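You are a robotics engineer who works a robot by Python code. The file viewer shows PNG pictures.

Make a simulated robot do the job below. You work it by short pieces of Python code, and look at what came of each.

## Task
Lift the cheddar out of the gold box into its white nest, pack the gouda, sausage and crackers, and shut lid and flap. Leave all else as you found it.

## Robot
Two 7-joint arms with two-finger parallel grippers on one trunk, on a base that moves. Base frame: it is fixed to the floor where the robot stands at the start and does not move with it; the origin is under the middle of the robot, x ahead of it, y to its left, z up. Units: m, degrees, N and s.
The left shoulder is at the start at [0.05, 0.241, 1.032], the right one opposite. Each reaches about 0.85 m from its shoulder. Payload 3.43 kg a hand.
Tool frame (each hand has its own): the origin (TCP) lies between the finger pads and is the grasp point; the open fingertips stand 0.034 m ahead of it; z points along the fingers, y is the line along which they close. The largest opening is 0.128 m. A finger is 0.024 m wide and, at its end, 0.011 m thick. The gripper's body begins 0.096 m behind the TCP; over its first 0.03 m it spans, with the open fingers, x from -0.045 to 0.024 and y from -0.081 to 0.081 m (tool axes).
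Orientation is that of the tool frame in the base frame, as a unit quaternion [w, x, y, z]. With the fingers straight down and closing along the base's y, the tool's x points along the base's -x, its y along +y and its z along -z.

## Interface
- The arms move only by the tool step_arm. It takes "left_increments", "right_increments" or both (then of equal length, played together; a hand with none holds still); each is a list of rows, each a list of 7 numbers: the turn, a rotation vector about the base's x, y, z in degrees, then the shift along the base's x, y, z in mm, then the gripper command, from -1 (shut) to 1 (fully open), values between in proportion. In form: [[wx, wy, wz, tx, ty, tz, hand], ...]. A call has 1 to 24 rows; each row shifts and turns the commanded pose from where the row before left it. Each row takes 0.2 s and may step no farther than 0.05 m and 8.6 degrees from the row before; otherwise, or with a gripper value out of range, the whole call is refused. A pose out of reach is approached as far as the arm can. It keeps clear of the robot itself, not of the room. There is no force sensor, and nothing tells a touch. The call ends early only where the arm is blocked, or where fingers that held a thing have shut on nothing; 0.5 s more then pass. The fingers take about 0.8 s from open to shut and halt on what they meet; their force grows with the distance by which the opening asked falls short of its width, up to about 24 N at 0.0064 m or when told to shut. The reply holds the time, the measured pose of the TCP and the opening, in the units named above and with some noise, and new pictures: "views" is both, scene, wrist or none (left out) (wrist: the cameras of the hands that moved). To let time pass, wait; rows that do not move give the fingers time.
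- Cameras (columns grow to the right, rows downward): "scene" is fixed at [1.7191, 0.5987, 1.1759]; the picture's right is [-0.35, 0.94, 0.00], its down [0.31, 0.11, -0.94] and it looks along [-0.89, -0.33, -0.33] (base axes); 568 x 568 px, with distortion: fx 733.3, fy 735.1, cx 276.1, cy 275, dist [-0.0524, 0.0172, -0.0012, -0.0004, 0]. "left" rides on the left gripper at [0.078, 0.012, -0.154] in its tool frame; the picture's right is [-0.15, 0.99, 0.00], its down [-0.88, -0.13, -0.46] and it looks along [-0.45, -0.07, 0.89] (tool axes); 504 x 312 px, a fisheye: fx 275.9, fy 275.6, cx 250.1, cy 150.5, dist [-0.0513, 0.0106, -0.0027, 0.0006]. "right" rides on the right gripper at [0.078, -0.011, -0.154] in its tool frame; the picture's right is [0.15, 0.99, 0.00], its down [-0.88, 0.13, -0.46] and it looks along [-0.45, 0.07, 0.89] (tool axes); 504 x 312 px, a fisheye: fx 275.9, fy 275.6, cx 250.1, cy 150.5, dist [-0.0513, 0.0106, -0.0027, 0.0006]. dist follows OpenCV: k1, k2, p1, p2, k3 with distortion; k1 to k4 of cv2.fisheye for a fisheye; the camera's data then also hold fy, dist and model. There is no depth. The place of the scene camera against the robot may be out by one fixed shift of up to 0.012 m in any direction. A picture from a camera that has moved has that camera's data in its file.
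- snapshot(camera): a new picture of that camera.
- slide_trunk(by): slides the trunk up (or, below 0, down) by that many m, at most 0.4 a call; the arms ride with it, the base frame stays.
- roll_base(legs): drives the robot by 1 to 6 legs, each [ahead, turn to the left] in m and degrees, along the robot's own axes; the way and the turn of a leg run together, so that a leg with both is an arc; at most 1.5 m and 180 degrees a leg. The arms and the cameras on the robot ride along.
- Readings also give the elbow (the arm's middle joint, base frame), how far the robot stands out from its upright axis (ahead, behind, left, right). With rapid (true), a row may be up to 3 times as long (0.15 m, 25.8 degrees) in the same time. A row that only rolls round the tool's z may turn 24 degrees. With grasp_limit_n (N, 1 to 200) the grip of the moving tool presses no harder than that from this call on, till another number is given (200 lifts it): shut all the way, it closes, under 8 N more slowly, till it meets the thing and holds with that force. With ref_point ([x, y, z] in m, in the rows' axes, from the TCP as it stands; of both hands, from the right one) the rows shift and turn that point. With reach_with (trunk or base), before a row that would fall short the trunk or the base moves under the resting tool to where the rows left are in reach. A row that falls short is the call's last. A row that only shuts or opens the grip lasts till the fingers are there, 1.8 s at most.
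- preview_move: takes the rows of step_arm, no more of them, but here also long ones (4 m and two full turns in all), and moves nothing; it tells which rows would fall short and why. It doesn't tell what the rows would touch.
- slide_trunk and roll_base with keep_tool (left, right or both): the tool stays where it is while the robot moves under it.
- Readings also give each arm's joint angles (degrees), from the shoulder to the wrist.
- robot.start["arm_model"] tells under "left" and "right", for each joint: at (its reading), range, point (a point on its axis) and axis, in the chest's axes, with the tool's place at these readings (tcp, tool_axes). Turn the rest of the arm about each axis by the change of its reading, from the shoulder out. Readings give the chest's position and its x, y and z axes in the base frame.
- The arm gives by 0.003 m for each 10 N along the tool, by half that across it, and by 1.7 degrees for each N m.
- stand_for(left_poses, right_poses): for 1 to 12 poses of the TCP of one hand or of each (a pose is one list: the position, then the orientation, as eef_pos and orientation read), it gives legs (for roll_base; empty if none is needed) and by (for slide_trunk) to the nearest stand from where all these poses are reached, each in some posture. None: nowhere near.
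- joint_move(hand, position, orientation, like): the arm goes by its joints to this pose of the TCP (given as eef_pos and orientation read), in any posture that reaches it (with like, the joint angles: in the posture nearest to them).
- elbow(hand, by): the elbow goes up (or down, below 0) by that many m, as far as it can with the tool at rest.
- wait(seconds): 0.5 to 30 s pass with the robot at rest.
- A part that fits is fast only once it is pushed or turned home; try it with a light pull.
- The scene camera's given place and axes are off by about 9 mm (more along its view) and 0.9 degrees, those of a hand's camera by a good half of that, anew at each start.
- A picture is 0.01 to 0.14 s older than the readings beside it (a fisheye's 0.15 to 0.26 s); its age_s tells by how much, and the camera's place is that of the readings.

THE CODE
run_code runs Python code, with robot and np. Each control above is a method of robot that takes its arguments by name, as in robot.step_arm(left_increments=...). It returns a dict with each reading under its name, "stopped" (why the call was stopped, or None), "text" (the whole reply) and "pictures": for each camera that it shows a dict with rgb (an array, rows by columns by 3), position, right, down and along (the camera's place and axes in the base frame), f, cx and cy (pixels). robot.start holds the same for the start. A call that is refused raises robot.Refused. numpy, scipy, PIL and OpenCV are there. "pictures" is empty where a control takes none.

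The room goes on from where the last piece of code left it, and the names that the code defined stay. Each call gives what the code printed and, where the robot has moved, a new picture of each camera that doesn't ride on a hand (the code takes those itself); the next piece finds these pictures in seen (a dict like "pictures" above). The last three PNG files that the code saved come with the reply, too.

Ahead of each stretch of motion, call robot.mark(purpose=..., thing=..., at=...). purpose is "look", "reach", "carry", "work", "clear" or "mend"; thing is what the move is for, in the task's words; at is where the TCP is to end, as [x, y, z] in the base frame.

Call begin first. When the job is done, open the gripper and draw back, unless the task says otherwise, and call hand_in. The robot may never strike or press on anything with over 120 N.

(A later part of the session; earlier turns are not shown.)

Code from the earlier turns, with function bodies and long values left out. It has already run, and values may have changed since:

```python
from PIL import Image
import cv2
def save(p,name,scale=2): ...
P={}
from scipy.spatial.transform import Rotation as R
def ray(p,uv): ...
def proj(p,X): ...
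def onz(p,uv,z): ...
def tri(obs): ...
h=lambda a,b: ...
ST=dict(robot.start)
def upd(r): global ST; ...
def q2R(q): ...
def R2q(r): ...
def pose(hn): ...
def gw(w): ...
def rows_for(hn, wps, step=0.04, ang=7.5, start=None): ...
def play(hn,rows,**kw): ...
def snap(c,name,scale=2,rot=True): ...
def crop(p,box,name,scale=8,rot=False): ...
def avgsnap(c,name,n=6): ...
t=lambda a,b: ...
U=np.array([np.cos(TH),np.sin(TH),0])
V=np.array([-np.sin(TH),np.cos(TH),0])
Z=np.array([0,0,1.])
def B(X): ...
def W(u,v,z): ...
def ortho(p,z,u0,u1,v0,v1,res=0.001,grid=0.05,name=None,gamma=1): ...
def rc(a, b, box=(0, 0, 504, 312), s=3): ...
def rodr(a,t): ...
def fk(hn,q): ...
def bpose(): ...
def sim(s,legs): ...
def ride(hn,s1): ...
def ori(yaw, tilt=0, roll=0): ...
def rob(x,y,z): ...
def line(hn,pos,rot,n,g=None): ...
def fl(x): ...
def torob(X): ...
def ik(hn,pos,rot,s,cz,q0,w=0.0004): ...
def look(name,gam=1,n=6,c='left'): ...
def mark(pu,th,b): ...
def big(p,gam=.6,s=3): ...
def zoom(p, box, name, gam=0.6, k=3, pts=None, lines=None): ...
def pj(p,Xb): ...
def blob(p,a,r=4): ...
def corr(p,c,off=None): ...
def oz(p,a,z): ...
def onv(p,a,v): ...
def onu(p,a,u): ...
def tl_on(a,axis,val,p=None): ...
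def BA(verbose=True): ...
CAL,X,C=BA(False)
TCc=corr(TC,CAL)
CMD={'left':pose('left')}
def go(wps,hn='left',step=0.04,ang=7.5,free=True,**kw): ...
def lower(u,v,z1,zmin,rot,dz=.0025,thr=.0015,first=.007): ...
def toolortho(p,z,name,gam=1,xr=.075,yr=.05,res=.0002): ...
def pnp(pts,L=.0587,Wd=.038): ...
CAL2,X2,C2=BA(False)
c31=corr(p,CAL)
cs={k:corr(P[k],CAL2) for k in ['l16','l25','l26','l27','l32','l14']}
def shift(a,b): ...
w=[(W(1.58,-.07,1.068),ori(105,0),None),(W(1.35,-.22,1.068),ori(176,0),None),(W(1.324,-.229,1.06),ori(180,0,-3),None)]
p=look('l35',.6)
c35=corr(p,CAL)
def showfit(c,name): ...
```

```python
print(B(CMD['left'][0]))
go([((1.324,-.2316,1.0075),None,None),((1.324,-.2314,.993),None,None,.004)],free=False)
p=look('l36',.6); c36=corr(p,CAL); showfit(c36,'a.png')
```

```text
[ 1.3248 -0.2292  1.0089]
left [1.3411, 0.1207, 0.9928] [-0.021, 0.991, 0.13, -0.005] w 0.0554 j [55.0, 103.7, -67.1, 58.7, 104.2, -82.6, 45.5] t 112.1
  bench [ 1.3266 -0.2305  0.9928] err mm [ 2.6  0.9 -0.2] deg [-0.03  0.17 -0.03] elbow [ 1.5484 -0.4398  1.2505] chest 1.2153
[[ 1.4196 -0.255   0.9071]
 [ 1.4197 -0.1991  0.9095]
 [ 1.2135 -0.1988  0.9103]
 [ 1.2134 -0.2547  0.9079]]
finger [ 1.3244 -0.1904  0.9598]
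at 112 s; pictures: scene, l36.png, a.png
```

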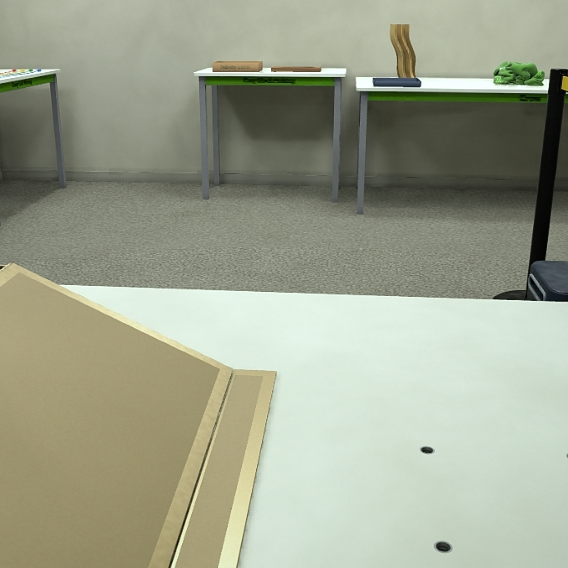

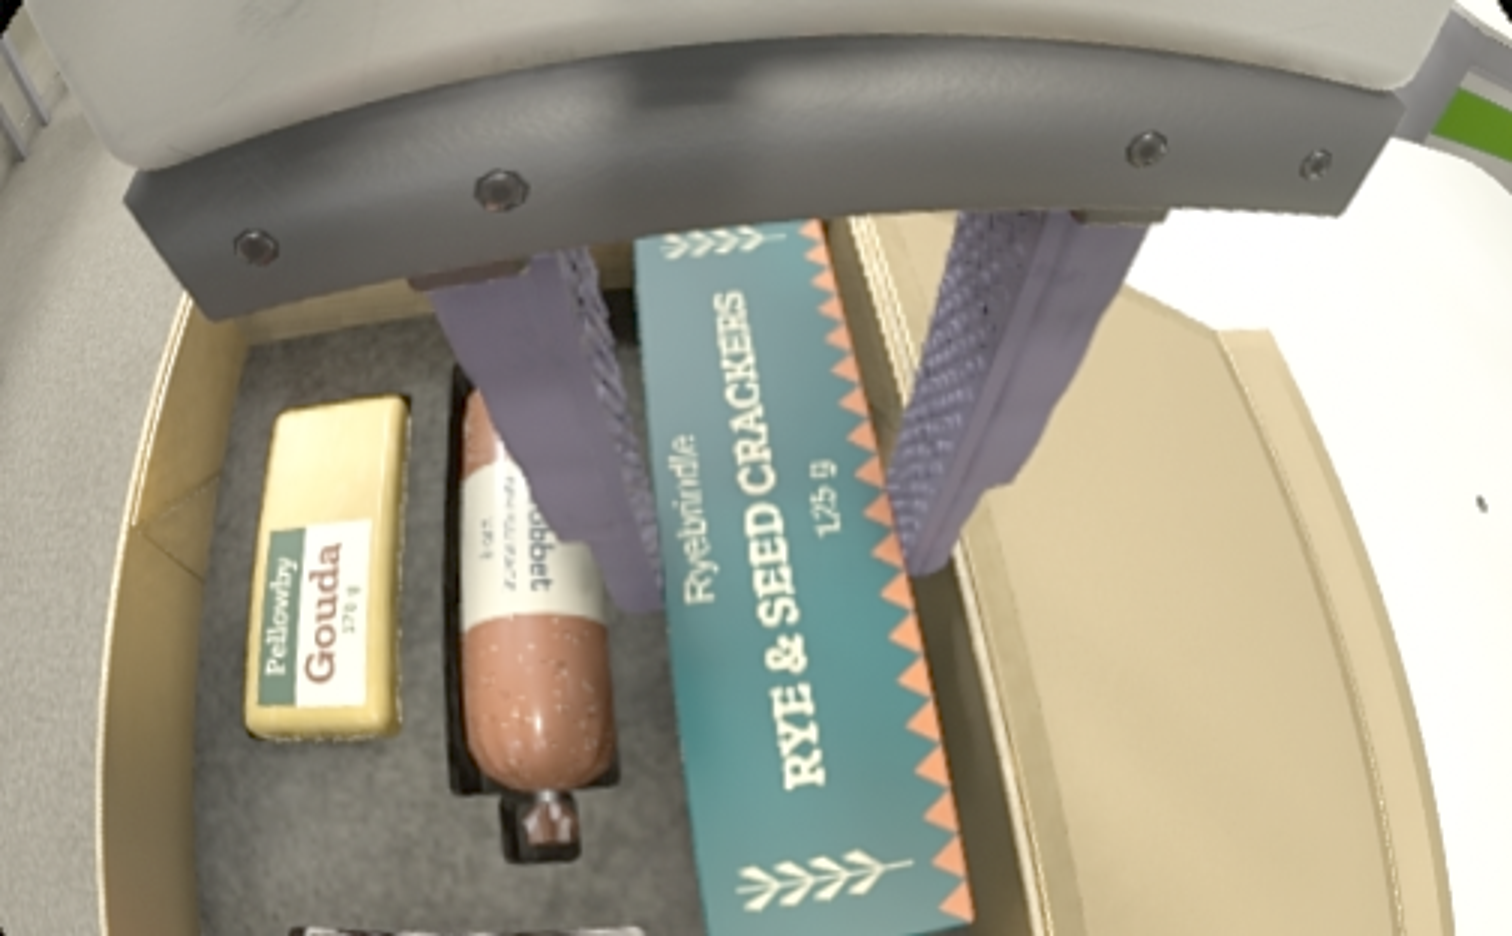

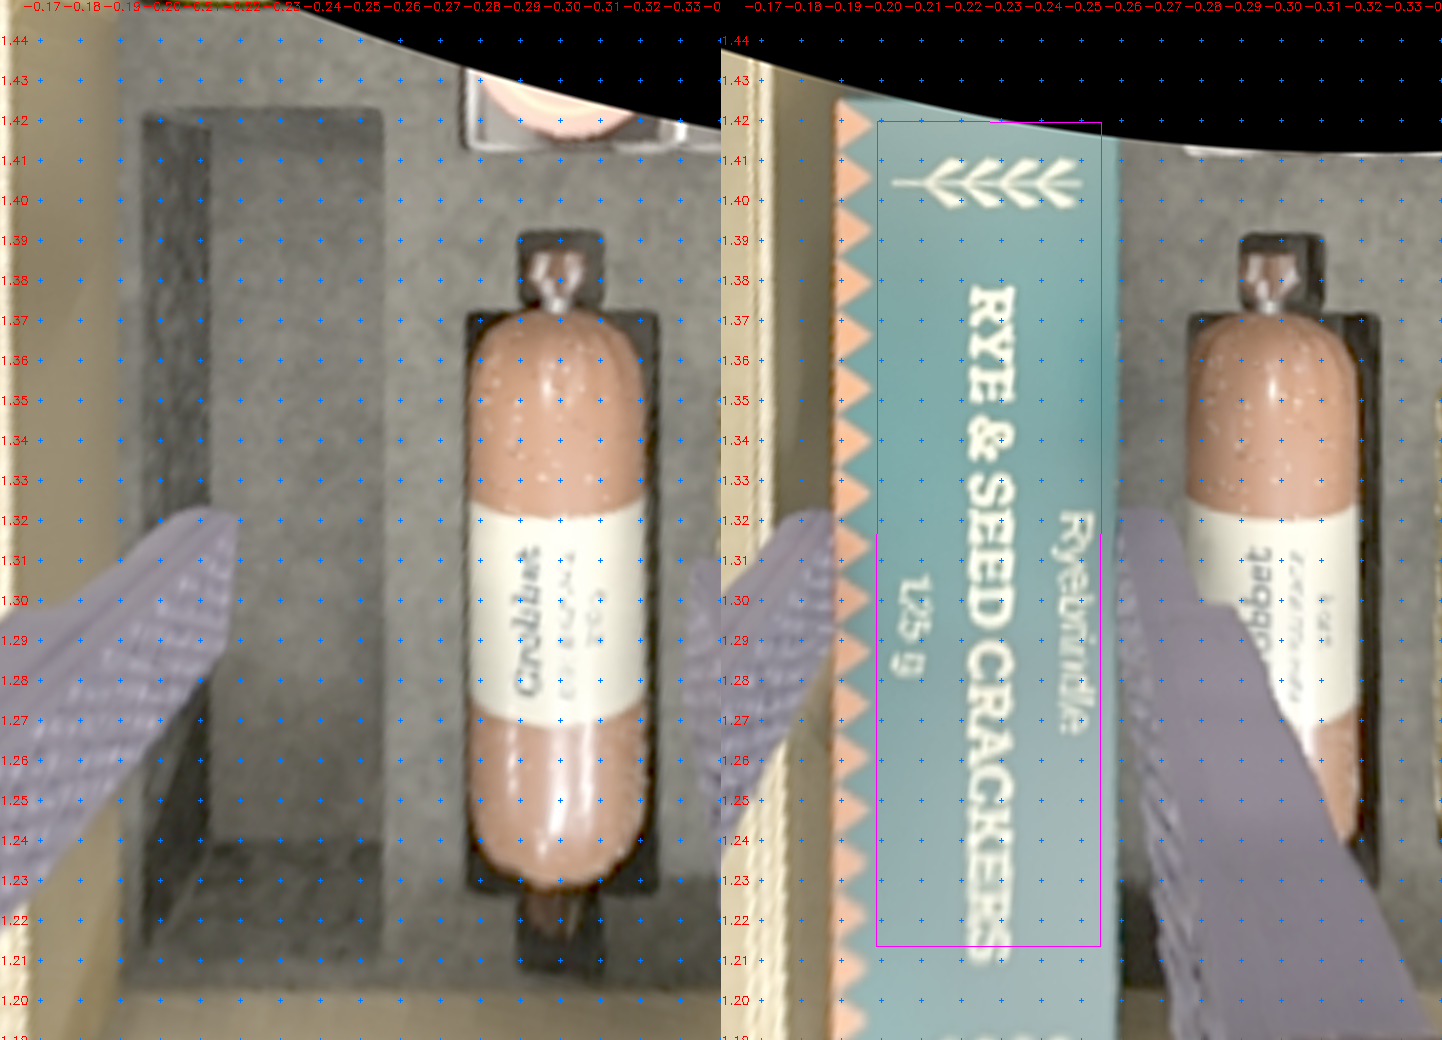

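```python
go([((1.324,-.2297,.9575),None,None,.006)],free=False)
p=look('l37',.6); c37=corr(p,CAL); showfit(c37,'a.png')
```

```text
left [1.3395, 0.1215, 0.9565] [-0.021, 0.991, 0.13, -0.005] w 0.0554 j [54.4, 102.4, -73.1, 58.4, 107.6, -76.7, 44.9] t 113.7
  bench [ 1.3253 -0.2293  0.9565] err mm [ 1.3  0.4 -1. ] deg [-0.03  0.17 -0.03] elbow [ 1.5477 -0.4355  1.2473] chest 1.2154
[[ 1.421  -0.2533  0.8727]
 [ 1.4211 -0.1973  0.8751]
 [ 1.2149 -0.1971  0.8756]
 [ 1.2148 -0.2531  0.8732]]
finger [ 1.3257 -0.1887  0.9252]
at 114 s; pictures: scene, l37.png, a.png
```

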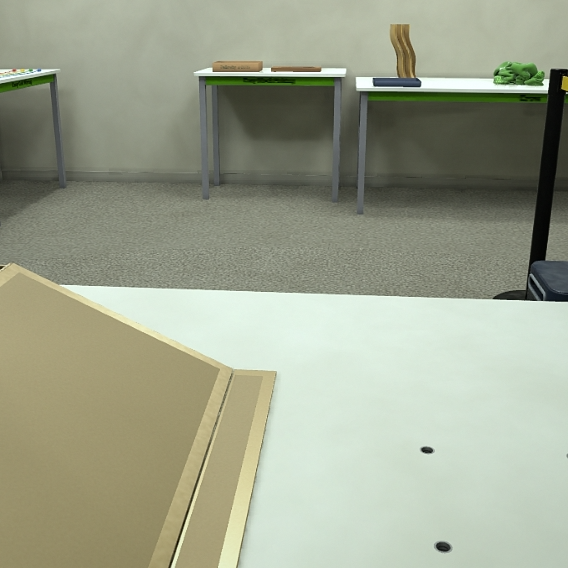

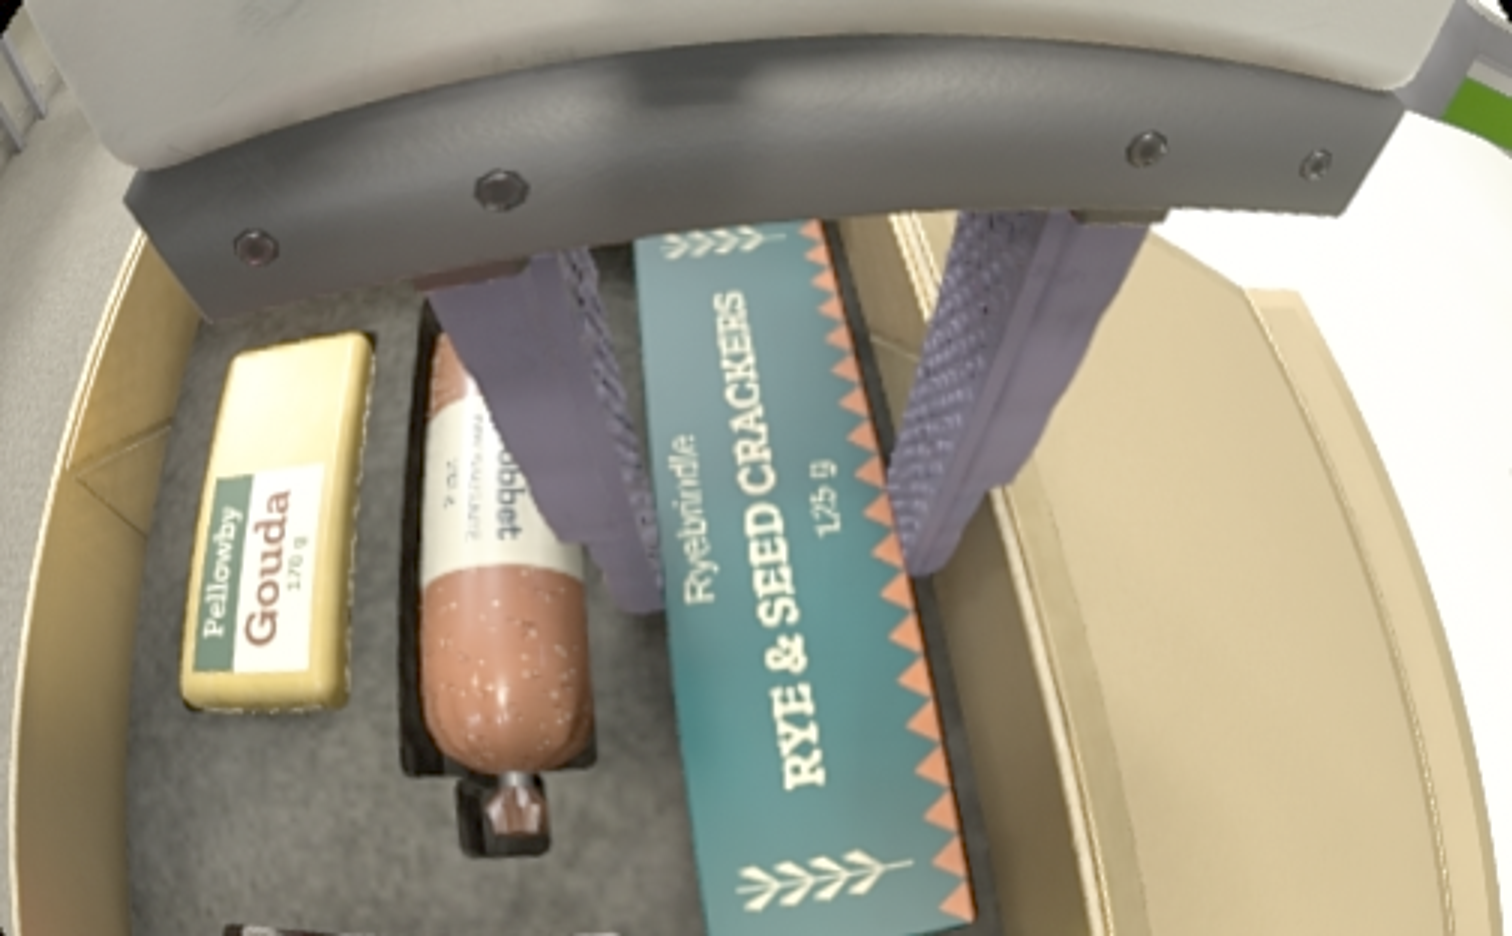

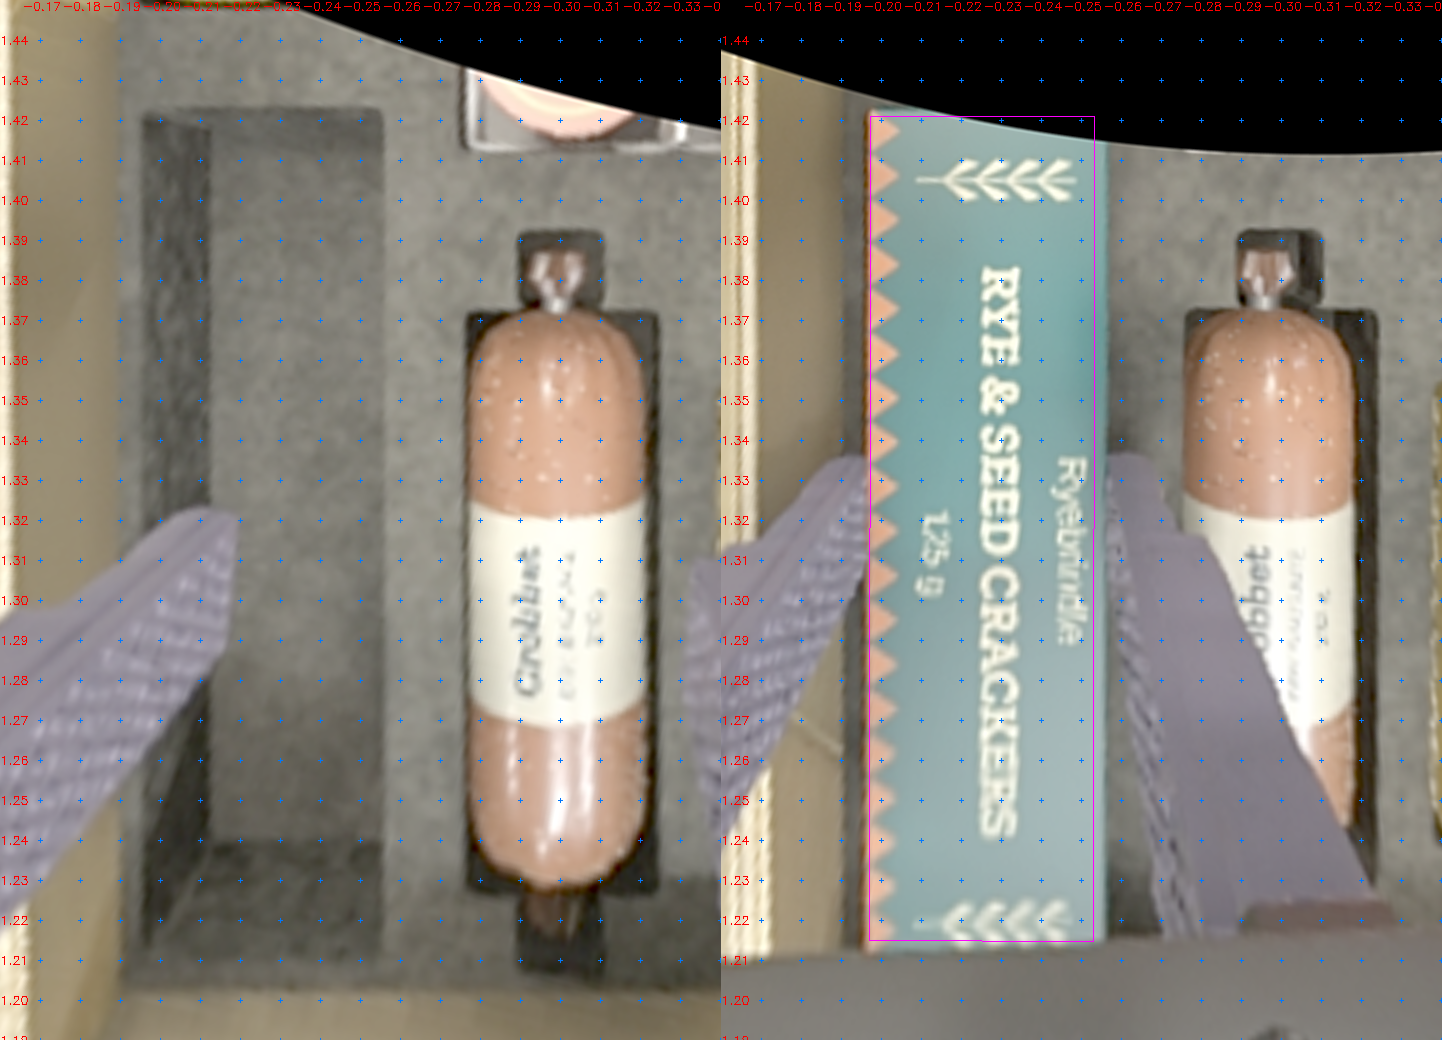

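```python
mark('clear','crackers',(1.33,-.235,1.025))
go([(None,None,gw(.0545))],free=False)
go([(None,None,gw(.0588))],free=False)
p=look('l38',.6); c38=corr(p,CAL); showfit(c38,'a.png')
```

```text
left [1.3394, 0.1217, 0.9565] [-0.021, 0.991, 0.131, -0.005] w 0.0559 j [54.3, 102.3, -73.1, 58.3, 107.5, -76.8, 45.0] t 114.2
  bench [ 1.3253 -0.2291  0.9565] err mm [ 1.3  0.6 -1. ] deg [-0.03  0.16  0.08] elbow [ 1.5477 -0.4355  1.2473] chest 1.2154
left [1.3396, 0.1225, 0.9572] [-0.023, 0.991, 0.131, -0.005] w 0.0591 j [54.4, 102.4, -73.2, 58.4, 107.7, -76.4, 44.9] t 115.1
  bench [ 1.3257 -0.2284  0.9572] err mm [ 1.7  1.3 -0.3] deg [0.2  0.13 0.08] elbow [ 1.5477 -0.4355  1.2473] chest 1.2153
[[ 1.4216 -0.2528  0.8719]
 [ 1.4216 -0.1968  0.8745]
 [ 1.2154 -0.197   0.8749]
 [ 1.2154 -0.253   0.8723]]
finger [ 1.3262 -0.1885  0.9247]
at 115 s; pictures: scene, l38.png, a.png
```

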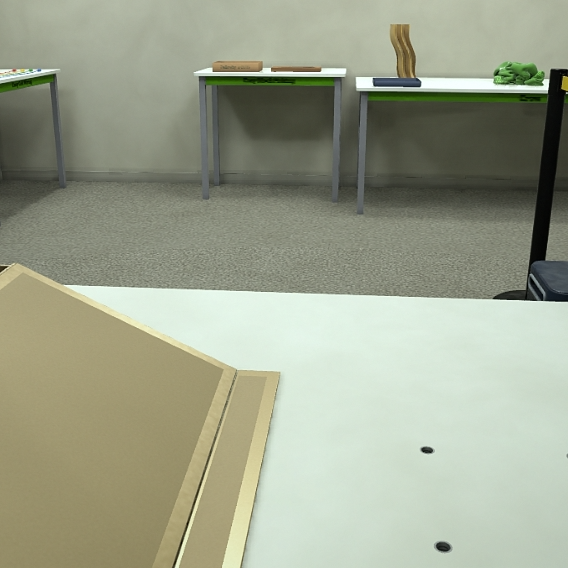

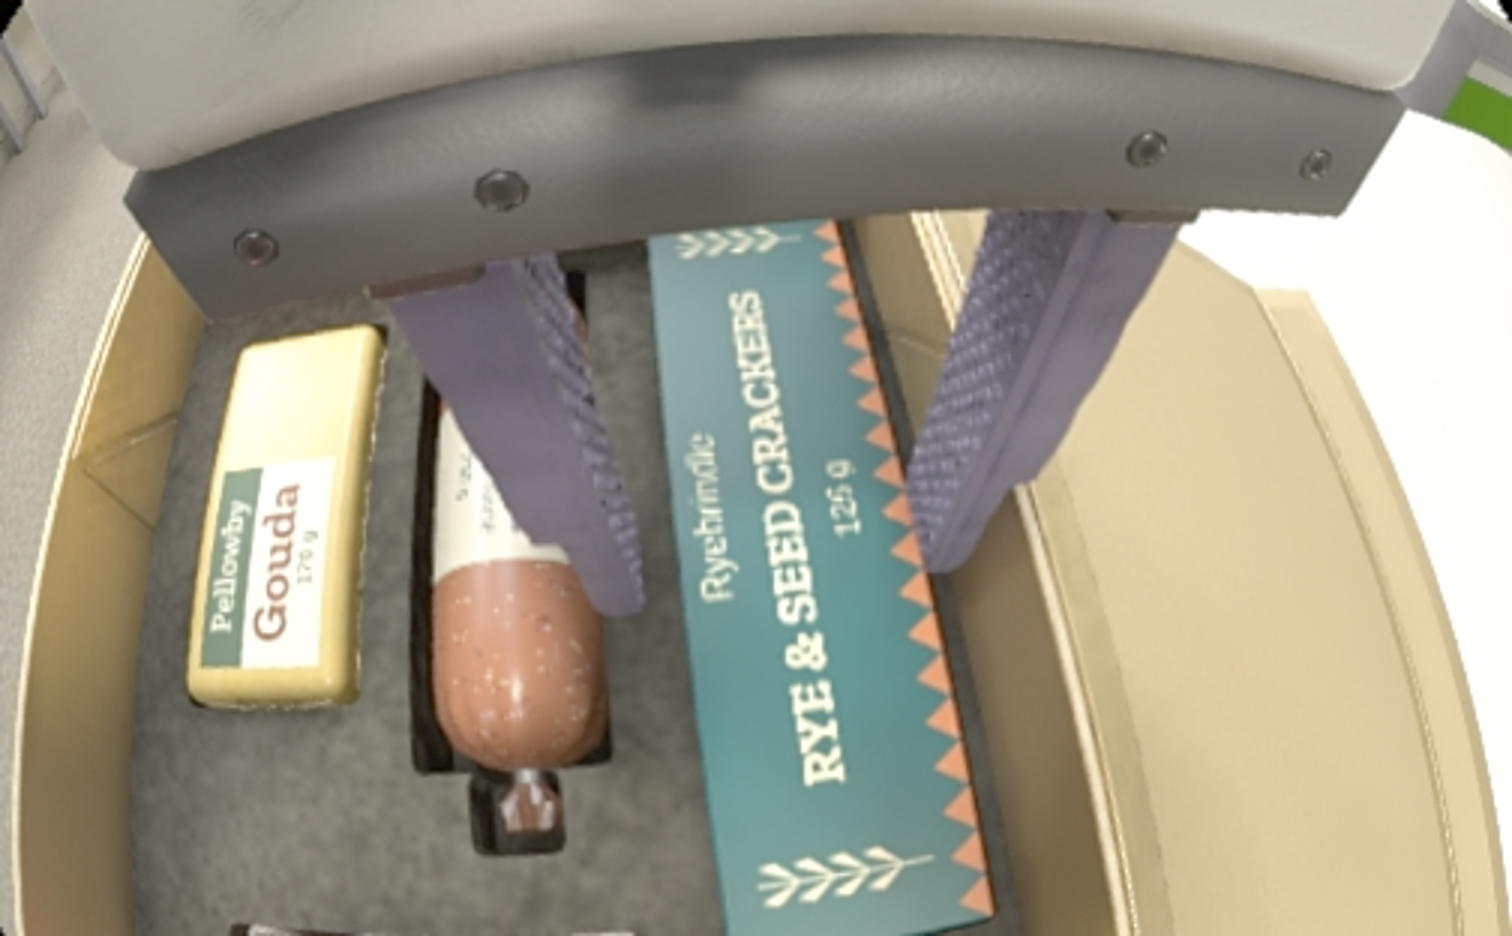

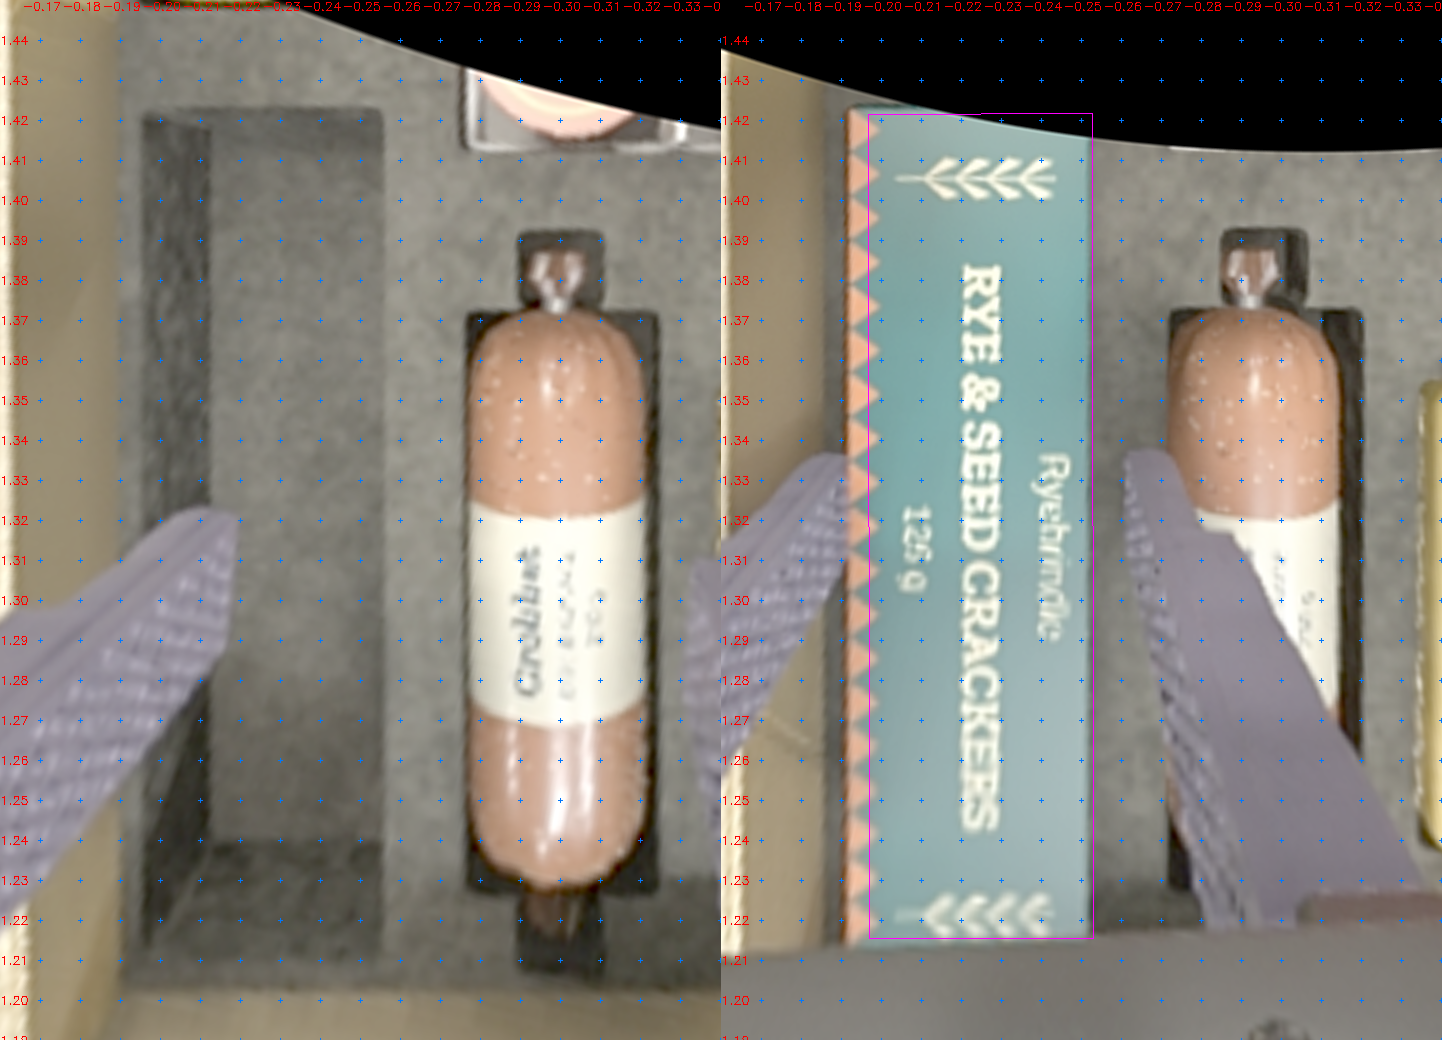

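```python
go([((1.3245,-.228,.958),None,None),((1.3245,-.228,.972),None,None,.007)],free=False)
go([((1.3245,-.233,1.005),None,None,.017),((1.35,-.235,1.03),ori(180,0),None,.02)])
p=look('l39',.6); c39=corr(p,CAL)
ortho(c39,.928,1.19,1.47,-.42,-.16,.00028,.01,'a.png',.5);
```

```text
left [1.3393, 0.1237, 0.9719] [-0.023, 0.991, 0.132, -0.005] w 0.0588 j [54.5, 102.8, -70.6, 58.6, 106.2, -78.9, 45.5] t 116.0
  bench [ 1.3257 -0.2272  0.9719] err mm [ 1.2  0.8 -0.1] deg [0.2  0.13 0.2 ] elbow [ 1.5496 -0.4379  1.2458] chest 1.2153
left [1.3661, 0.1208, 1.0318] [0.0, 0.991, 0.132, 0.0] w 0.0588 j [53.9, 107.6, -60.9, 66.5, 101.7, -89.0, 51.3] t 117.3
  bench [ 1.3508 -0.2369  1.0318] err mm [ 0.8 -1.9  1.8] deg [ 0.   -0.    0.17] elbow [ 1.5532 -0.455   1.2677] chest 1.2153
at 117 s; pictures: scene, l39.png, a.png
```

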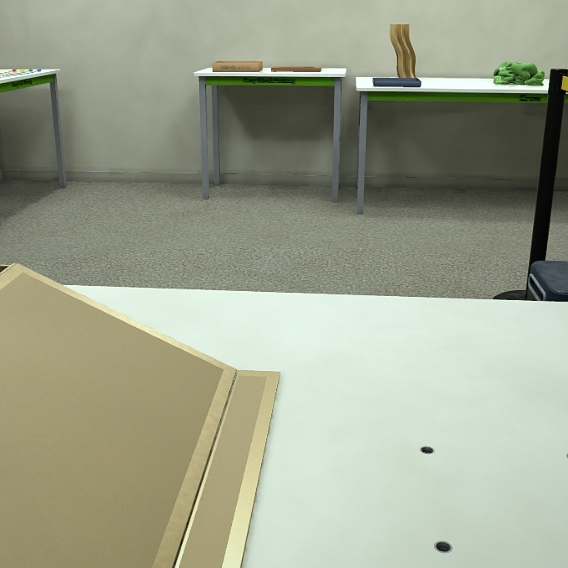

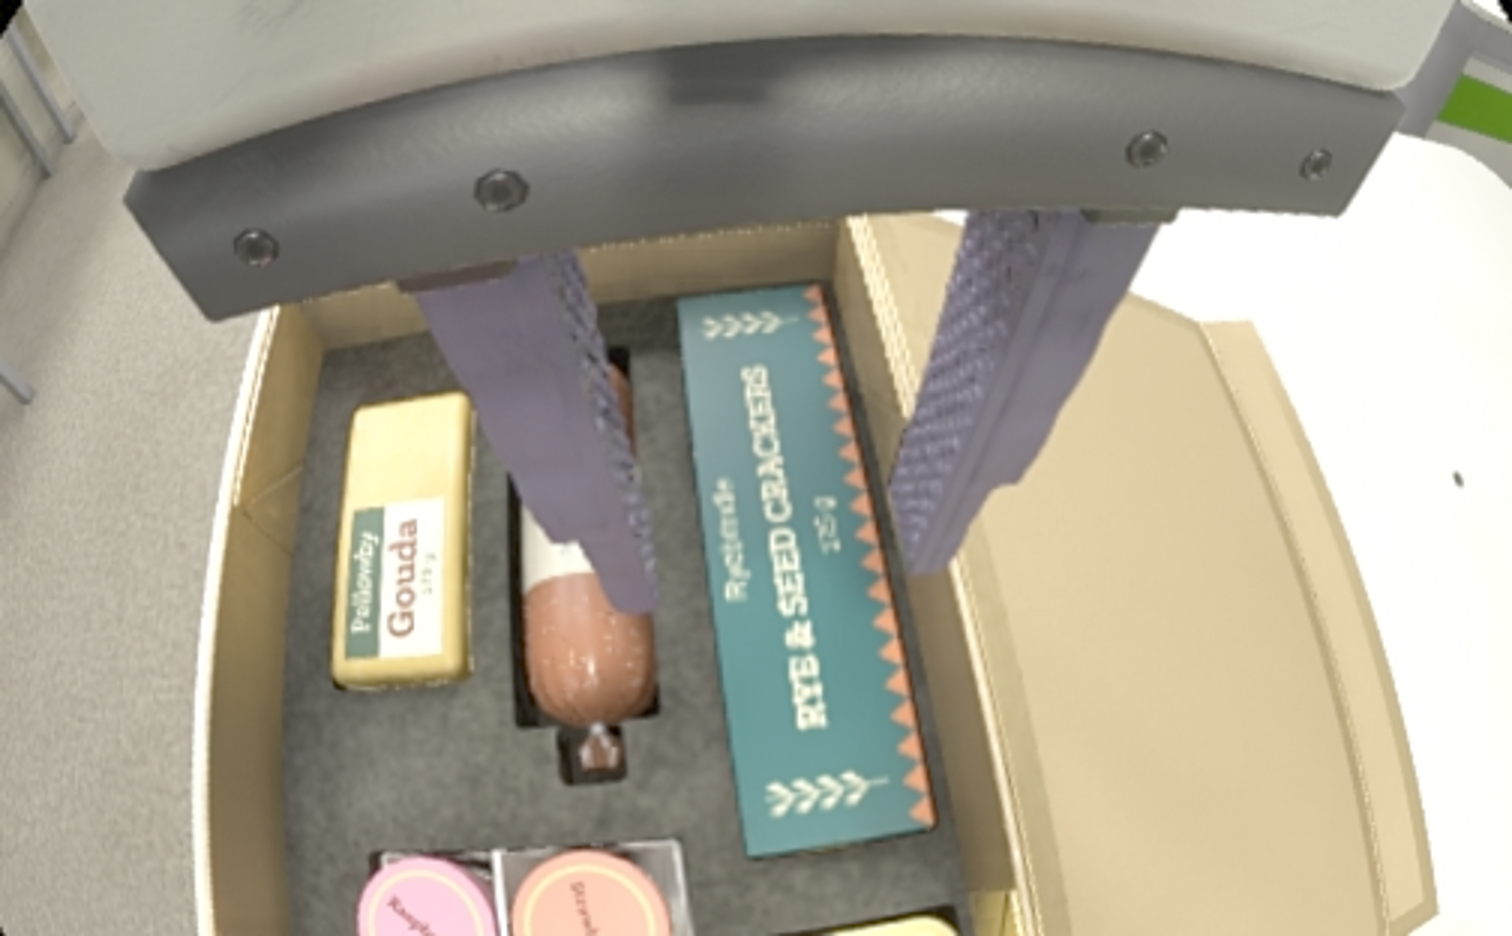

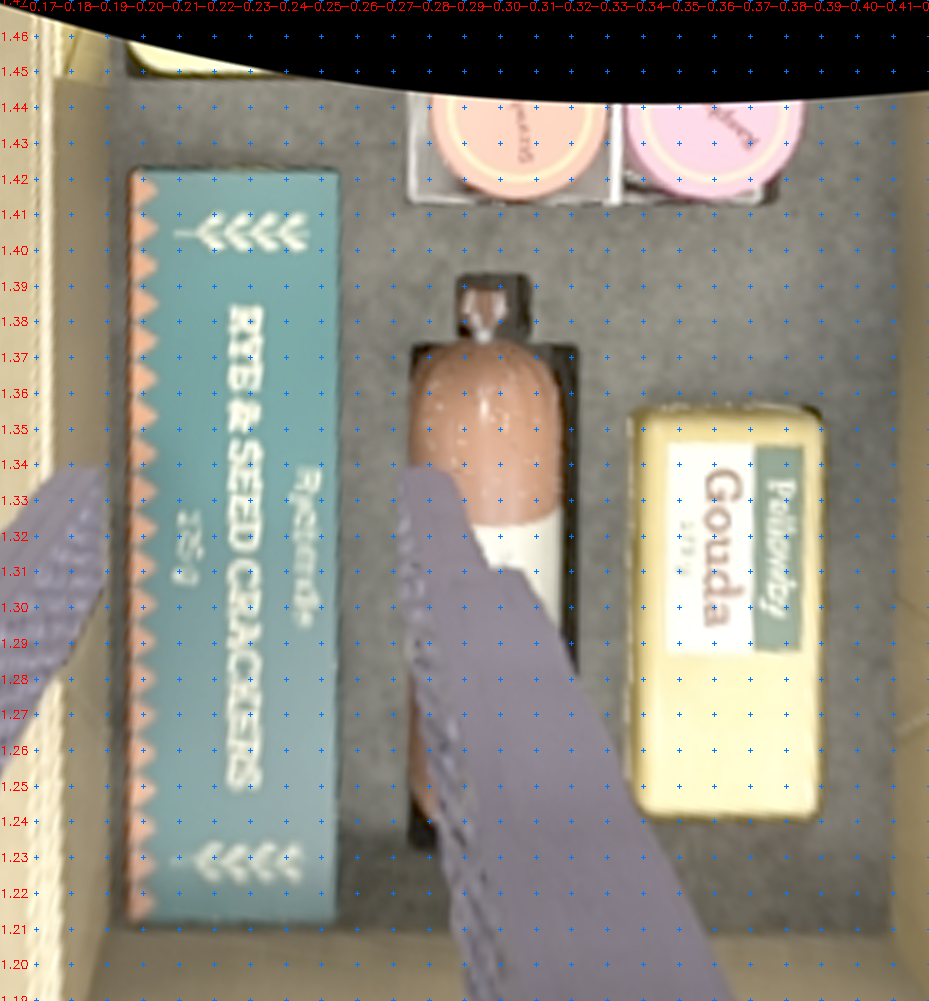

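```python
print('lid far fold',oz(c39,(1200,323),.863),'flap',oz(c39,(1252,321),.862),oz(c39,(1439,912),.862))
HV,HZ,UE=-.181,.9645,1.549
MB=np.array([U,V,Z])
def fpts(w,sg):
    g=np.array(np.meshgrid([-.012,.012],[0,1],np.linspace(-.09,.034,125))).reshape(3,-1).T
    g[:,1]=sg*(w/2+g[:,1]*np.where(g[:,2]>-.01,.0115,.016)); return g
def lidrot(rho,tilt=55,yaw=180): return ori(yaw,tilt)*R.from_euler('z',180+rho,degrees=True)
def fork(th,rho,r,w=.056,pr=.025,tilt=55,frac=.5):
    ro=lidrot(rho,tilt); M=MB@ro.as_matrix(); a=np.radians(th); e=np.array([0,np.cos(a),np.sin(a)]); n=np.array([0,-np.sin(a),np.cos(a)])
    sg=1 if M[:,1]@n>0 else -1
    A=fpts(w,-sg)@M.T; Bf=fpts(w,sg)@M.T
    u=UE-pr-max((M@[0,s*w/2,.034])[0] for s in (1,-1))
    A=A[A[:,0]+u<UE];Bf=Bf[Bf[:,0]+u<UE]; lo=(A@n).max(); hi=(Bf@n).min()
    p=np.array([u,HV,HZ])+e*r-n*(lo+frac*(hi-lo))
    body=np.array(np.meshgrid([-.045,.024],[-.081,.081],[-.096,-.16])).reshape(3,-1).T@M.T+p
    return p,ro,dict(gap=round(hi-lo,4),zmin=round(min(A[:,2].min(),Bf[:,2].min())+p[2],4),vA=round(A[:,1].min()+p[1],3),bodyz=round(body[:,2].min(),3),bodyu=round(body[:,0].min(),3),sg=sg,cam=(p+M@[.078,-.011,-.154]).round(3))
for rho in (-88,88): print(rho,fork(-25.2,rho,.095)[::2],B(lidrot(rho).apply([0,1,0])))
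print(fork(90,0,.15)[::2])
```

```text
lid far fold [1.2014 0.0301 0.863 ] flap [1.2011 0.0719 0.862 ] [1.5525 0.0734 0.862 ]
-88 (array([ 1.5358, -0.0908,  0.933 ]), {'gap': np.float64(0.0172), 'zmin': np.float64(0.8808), 'vA': np.float64(-0.104), 'bodyz': np.float64(0.92), 'bodyu': np.float64(1.568), 'sg': 1, 'cam': array([ 1.667, -0.169,  1.015])}) [-0.5732  0.0349  0.8187]
88 (array([ 1.5358, -0.0908,  0.933 ]), {'gap': np.float64(0.0142), 'zmin': np.float64(0.8808), 'vA': np.float64(-0.102), 'bodyz': np.float64(0.92), 'bodyu': np.float64(1.568), 'sg': -1, 'cam': array([ 1.654, -0.013,  1.033])}) [ 0.5732  0.0349 -0.8187]
(array([ 1.5519, -0.181 ,  1.1145]), {'gap': np.float64(0.056), 'zmin': np.float64(1.0852), 'vA': np.float64(-0.153), 'bodyz': np.float64(1.133), 'bodyu': np.float64(1.617), 'sg': -1, 'cam': array([ 1.633, -0.192,  1.267])})
at 117 s; pictures: none, as the robot has not moved
```

```python
KT=[-25.2,0,45,90,135,165]
def key(th,**k): return fork(th,np.interp(th,KT,[88,66,20,-25,-55,-72]),np.interp(th,KT,[.095,.105,.135,.16,.18,.19]),**k)
ths=[-25.2,-15,0,20,45,70,90,110,135,150,165]
p0_,r0_,_=key(-25.2); d0=B(r0_.apply([0,0,1])); pre=p0_-d0*.085
for hd in (140,155):
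    s=[*bpose()[:2],hd]; q=np.array(ST['right_joint angles']); q,e=ik('right',W(*pre),r0_,s,1.215,q); print(hd,'pre',q.round(),round(e,2))
    for th in ths:
        p_,r_,inf=key(th); q,e=ik('right',W(*p_),r_,s,1.215,q); print(th,p_,q.round(),round(e,2),inf['gap'],inf['zmin'],inf['bodyz'],inf['bodyu'],inf['sg'])
def emu(hd,pb,ro):
    s=bpose(); Rz=R.from_euler('z',s[2]-hd,degrees=True); c=W(s[0],s[1],0); return (c+Rz.apply(W(*pb)-c),Rz*ro,None)
for hd in (140,155):
    w=[emu(hd,pre,r0_)]+[emu(hd,*key(th)[:2]) for th in ths]
    rows=rows_for('right',w,step=1,ang=170); print(np.array(rows[0])); print(hd,robot.preview_move(right_increments=rows)['text'])
```

```text
140 pre [  49.   16.  -53.   93. -147.   57.  106.] 0.0
-25.2 [ 1.5358 -0.0908  0.933 ] [  52.    5.  -56.   69. -146.   45.  100.] 0.0 0.0142 0.8808 0.92 1.568 -1
-15 [ 1.5361 -0.0827  0.9485] [  55.    7.  -58.   70. -143.   45.   92.] 0.0 0.0133 0.8954 0.931 1.566 -1
0 [ 1.5372 -0.076   0.9745] [  60.    9.  -61.   72. -139.   47.   82.] 0.0 0.015 0.9215 0.954 1.568 -1
20 [ 1.5404 -0.0728  1.0131] [  66.   12.  -65.   75. -135.   48.   66.] 0.0 0.0177 0.9636 0.995 1.576 -1
45 [ 1.5464 -0.0898  1.0643] [  75.   13.  -70.   80. -131.   52.   47.] 0.0 0.0256 1.0245 1.062 1.596 -1
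70 [ 1.5505 -0.1325  1.1053] [  82.   12.  -75.   84. -129.   55.   32.] 0.0 0.0342 1.0732 1.118 1.611 -1
90 [ 1.5451 -0.181   1.1245] [  88.    7.  -80.   84. -129.   57.   20.] 0.0 0.0406 1.0824 1.118 1.592 -1
110 [ 1.5419 -0.2346  1.1247] [  91.    0.  -83.   84. -131.   59.   15.] 0.0 0.0378 1.0774 1.11 1.581 -1
135 [ 1.5387 -0.3021  1.0979] [  93.   -8.  -90.   82. -135.   59.    9.] 0.0 0.0332 1.0463 1.078 1.571 -1
150 [ 1.5375 -0.3362  1.0657] [  92.  -13.  -94.   80. -138.   58.    7.] 0.0 0.0312 1.0128 1.045 1.568 -1
165 [ 1.5366 -0.362   1.0231] [  89.  -18. -100.   76. -142.   56.    4.] 0.0 0.0283 0.9697 1.004 1.567 -1
155 pre [  36.   31.  -38.  109. -151.   63.  111.] 0.0
-25.2 [ 1.5358 -0.0908  0.933 ] [  40.   22.  -42.   89. -153.   53.  106.] 0.0 0.0142 0.8808 0.92 1.568 -1
-15 [ 1.5361 -0.0827  0.9485] [  43.   24.  -44.   90. -150.   53.   99.] 0.0 0.0133 0.8954 0.931 1.566 -1
0 [ 1.5372 -0.076   0.9745] [  48.   28.  -47.   91. -147.   55.   88.] 0.0 0.015 0.9215 0.954 1.568 -1
20 [ 1.5404 -0.0728  1.0131] [  55.   31.  -52.   94. -142.   57.   72.] 0.0 0.0177 0.9636 0.995 1.576 -1
45 [ 1.5464 -0.0898  1.0643] [  64.   33.  -58.   98. -138.   61.   53.] 0.0 0.0256 1.0245 1.062 1.596 -1
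70 [ 1.5505 -0.1325  1.1053] [  73.   31.  -63.  101. -137.   67.   36.] 0.0 0.0342 1.0732 1.118 1.611 -1
90 [ 1.5451 -0.181   1.1245] [  80.   25.  -69.  101. -137.   70.   24.] 0.0 0.0406 1.0824 1.118 1.592 -1
110 [ 1.5419 -0.2346  1.1247] [  83.   19.  -74.  100. -139.   72.   18.] 0.0 0.0378 1.0774 1.11 1.581 -1
135 [ 1.5387 -0.3021  1.0979] [  85.   10.  -82.   97. -143.   73.   12.] 0.0 0.0332 1.0463 1.078 1.571 -1
150 [ 1.5375 -0.3362  1.0657] [  84.    4.  -87.   95. -147.   72.    9.] 0.0 0.0312 1.0128 1.045 1.568 -1
165 [ 1.5366 -0.362   1.0231] [  82.    0.  -93.   91. -151.   70.    6.] 0.0 0.0283 0.9697 1.004 1.567 -1
[ -49.0835   55.0204 -137.998  -260.9191  186.0318 -132.9728    1.    ]
140 right hand would fall short: row 12 (row 12: the arm would meet the robot's body; short by 0.024 m and 4.0 degrees; no clear posture reaches the last pose from here; it does with the tool turned by [-10.0, -1.0, 11.0] degrees about the base axes; with reach_with the robot looks for a place from which the rows are in reach)
[ -44.2307   64.9956 -150.4207 -105.8772  218.6285 -132.9728    1.    ]
155 every row is in reach
at 117 s; pictures: scene
```

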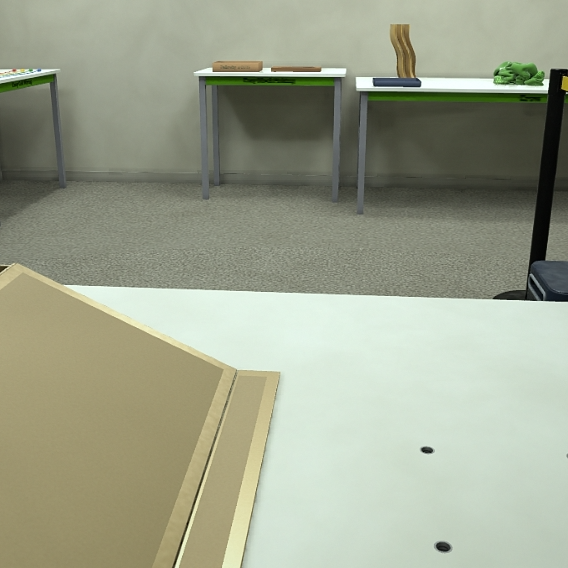

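```python
mark('reach','lid',p0_)
r=upd(robot.roll_base(legs=[[0,float(156-bpose()[2])]]));print(bpose(),B(ST['left_eef_pos']),B(ST['right_eef_pos']))
CMD['left']=pose('left');CMD['right']=pose('right')
go([(pre,r0_,gw(.058))],hn='right',ang=8.3)
p=look('r40',1,c='right')
lines=[pj(p,np.linspace([UE,HV,HZ],[UE,.034,.863],20)),pj(p,np.linspace([1.2,HV,HZ],[UE,HV,HZ],20)),pj(p,np.linspace([UE,HV,HZ],[UE,-.415,.966],20))]
zoom(p,(0,0,1512,936),'a.png',1,1,lines=lines)
```

```text
[  2.0976  -0.4455 155.5   ] [ 1.5921 -1.0358  1.0293] [ 1.8354 -0.1546  1.1148]
right [1.5739, 0.3279, 0.9819] [-0.288, 0.526, 0.713, -0.363] w 0.0581 j [76.9, 48.1, -92.2, 110.0, -149.4, 44.2, 149.9] t 125.6
  bench [ 1.6051 -0.0906  0.9819] err mm [-0.3  0.2  0.2] deg [0.01 0.22 0.16] elbow [2.0434 0.0769 1.1648] chest 1.2155
at 126 s; pictures: scene, r40.png, a.png
```

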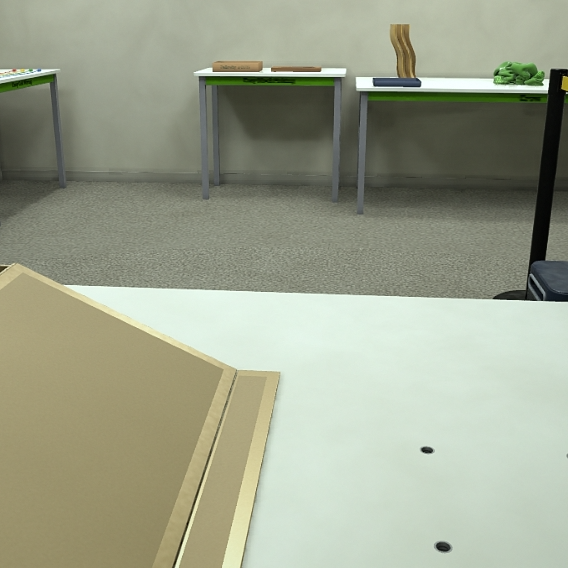

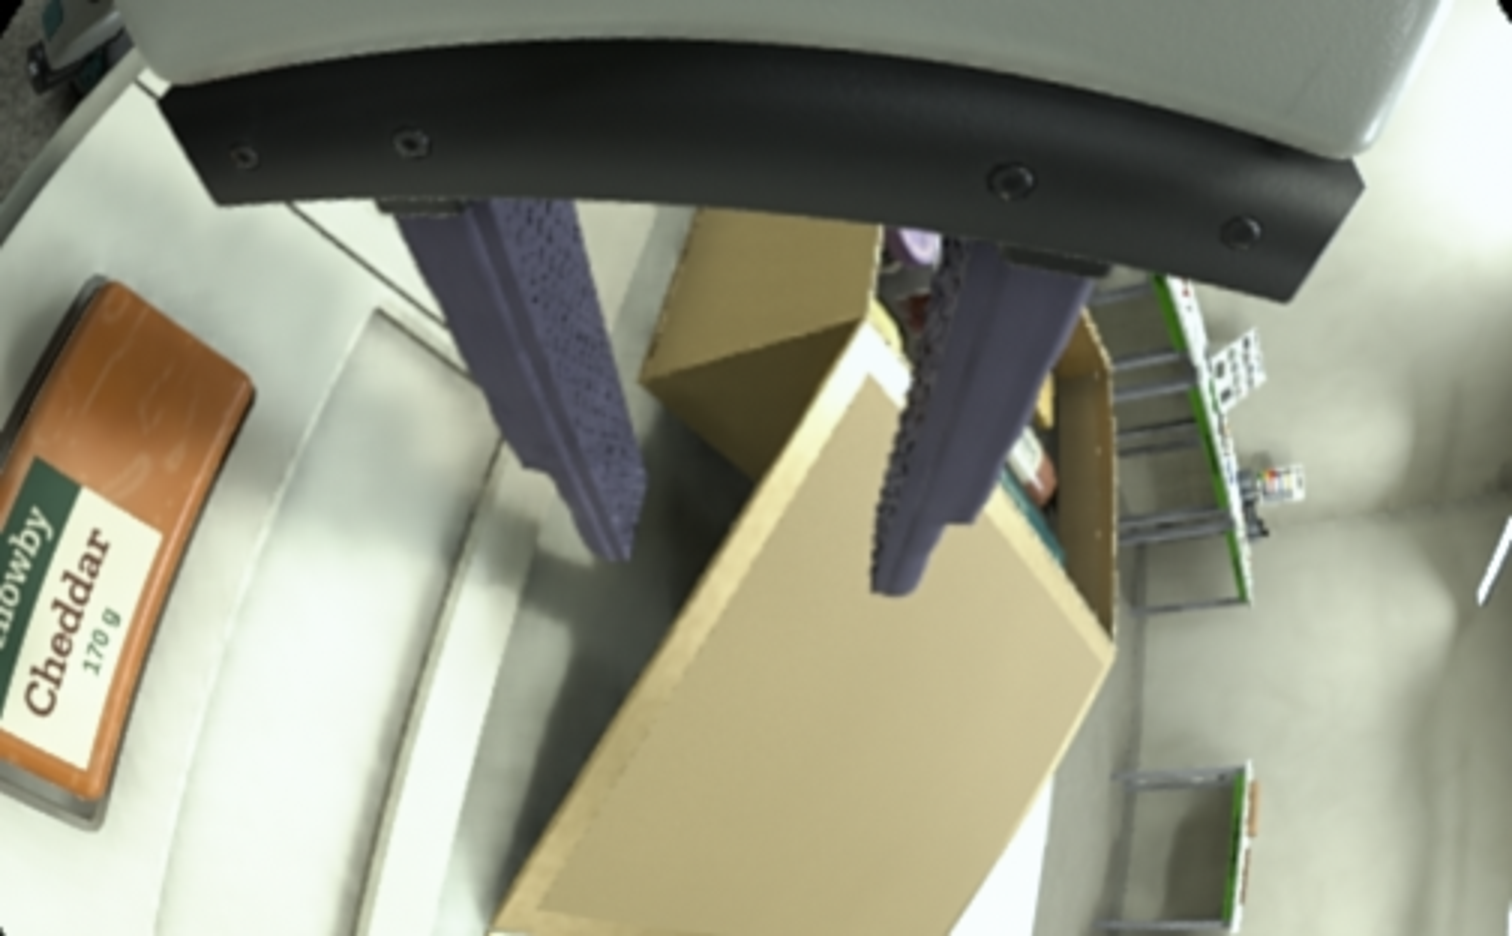

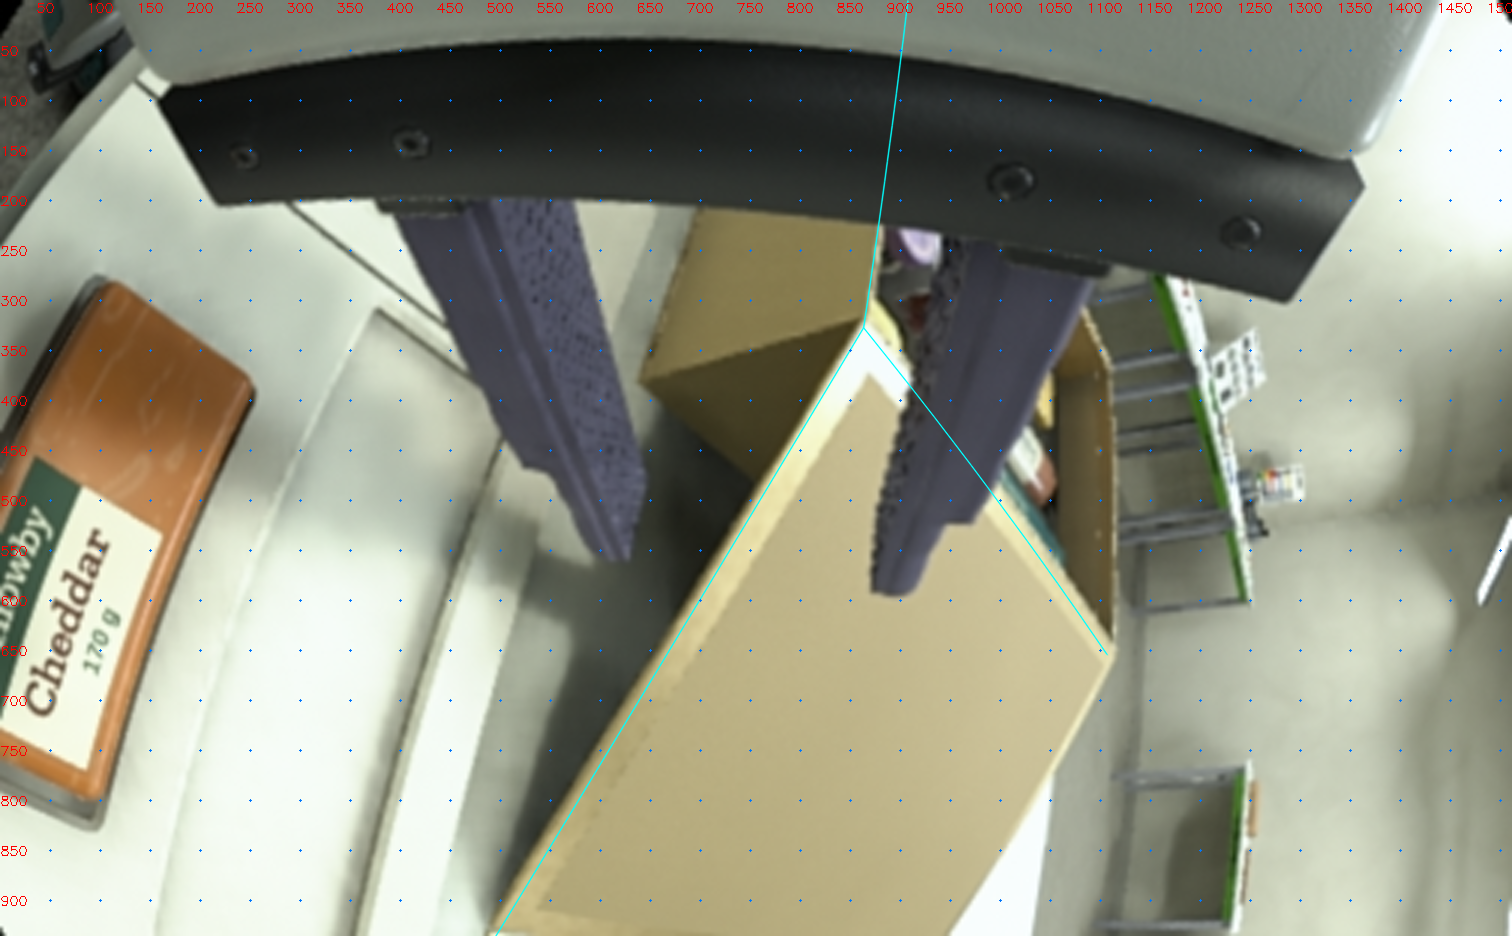

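```python
go([(p0_+[.001,0,0],r0_,None,.022)],hn='right')
p=look('r41',1,c='right')
e=np.linalg.norm(B(ST['right_eef_pos'])-p0_); assert e<.004
mark('work','lid',key(165)[0])
go([(key(th)[0],key(th)[1],None) for th in (-20,-13,-6,1,8,15,22,29,36,43,50,57,64)],hn='right',ang=8.5)
p=look('r42',1,c='right')
```

```text
right [1.5069, 0.3085, 0.9344] [-0.287, 0.525, 0.715, -0.362] w 0.0581 j [73.5, 35.7, -93.2, 89.8, -150.1, 35.9, 147.5] t 126.9
  bench [ 1.5354 -0.092   0.9344] err mm [-1.4 -1.2  1.4] deg [0.1  0.02 0.37] elbow [1.9874 0.046  1.1395] chest 1.216
right [1.5301, 0.286, 1.0964] [-0.458, -0.108, 0.88, -0.063] w 0.0581 j [116.5, 32.1, -121.3, 102.2, -127.4, 35.4, 74.9] t 130.0
  bench [ 1.552  -0.1198  1.0964] err mm [ 0.4  0.8 -0.6] deg [ 0.14  0.08 -0.08] elbow [1.9856 0.0319 1.3254] chest 1.2154
at 130 s; pictures: scene, r41.png, r42.png
```

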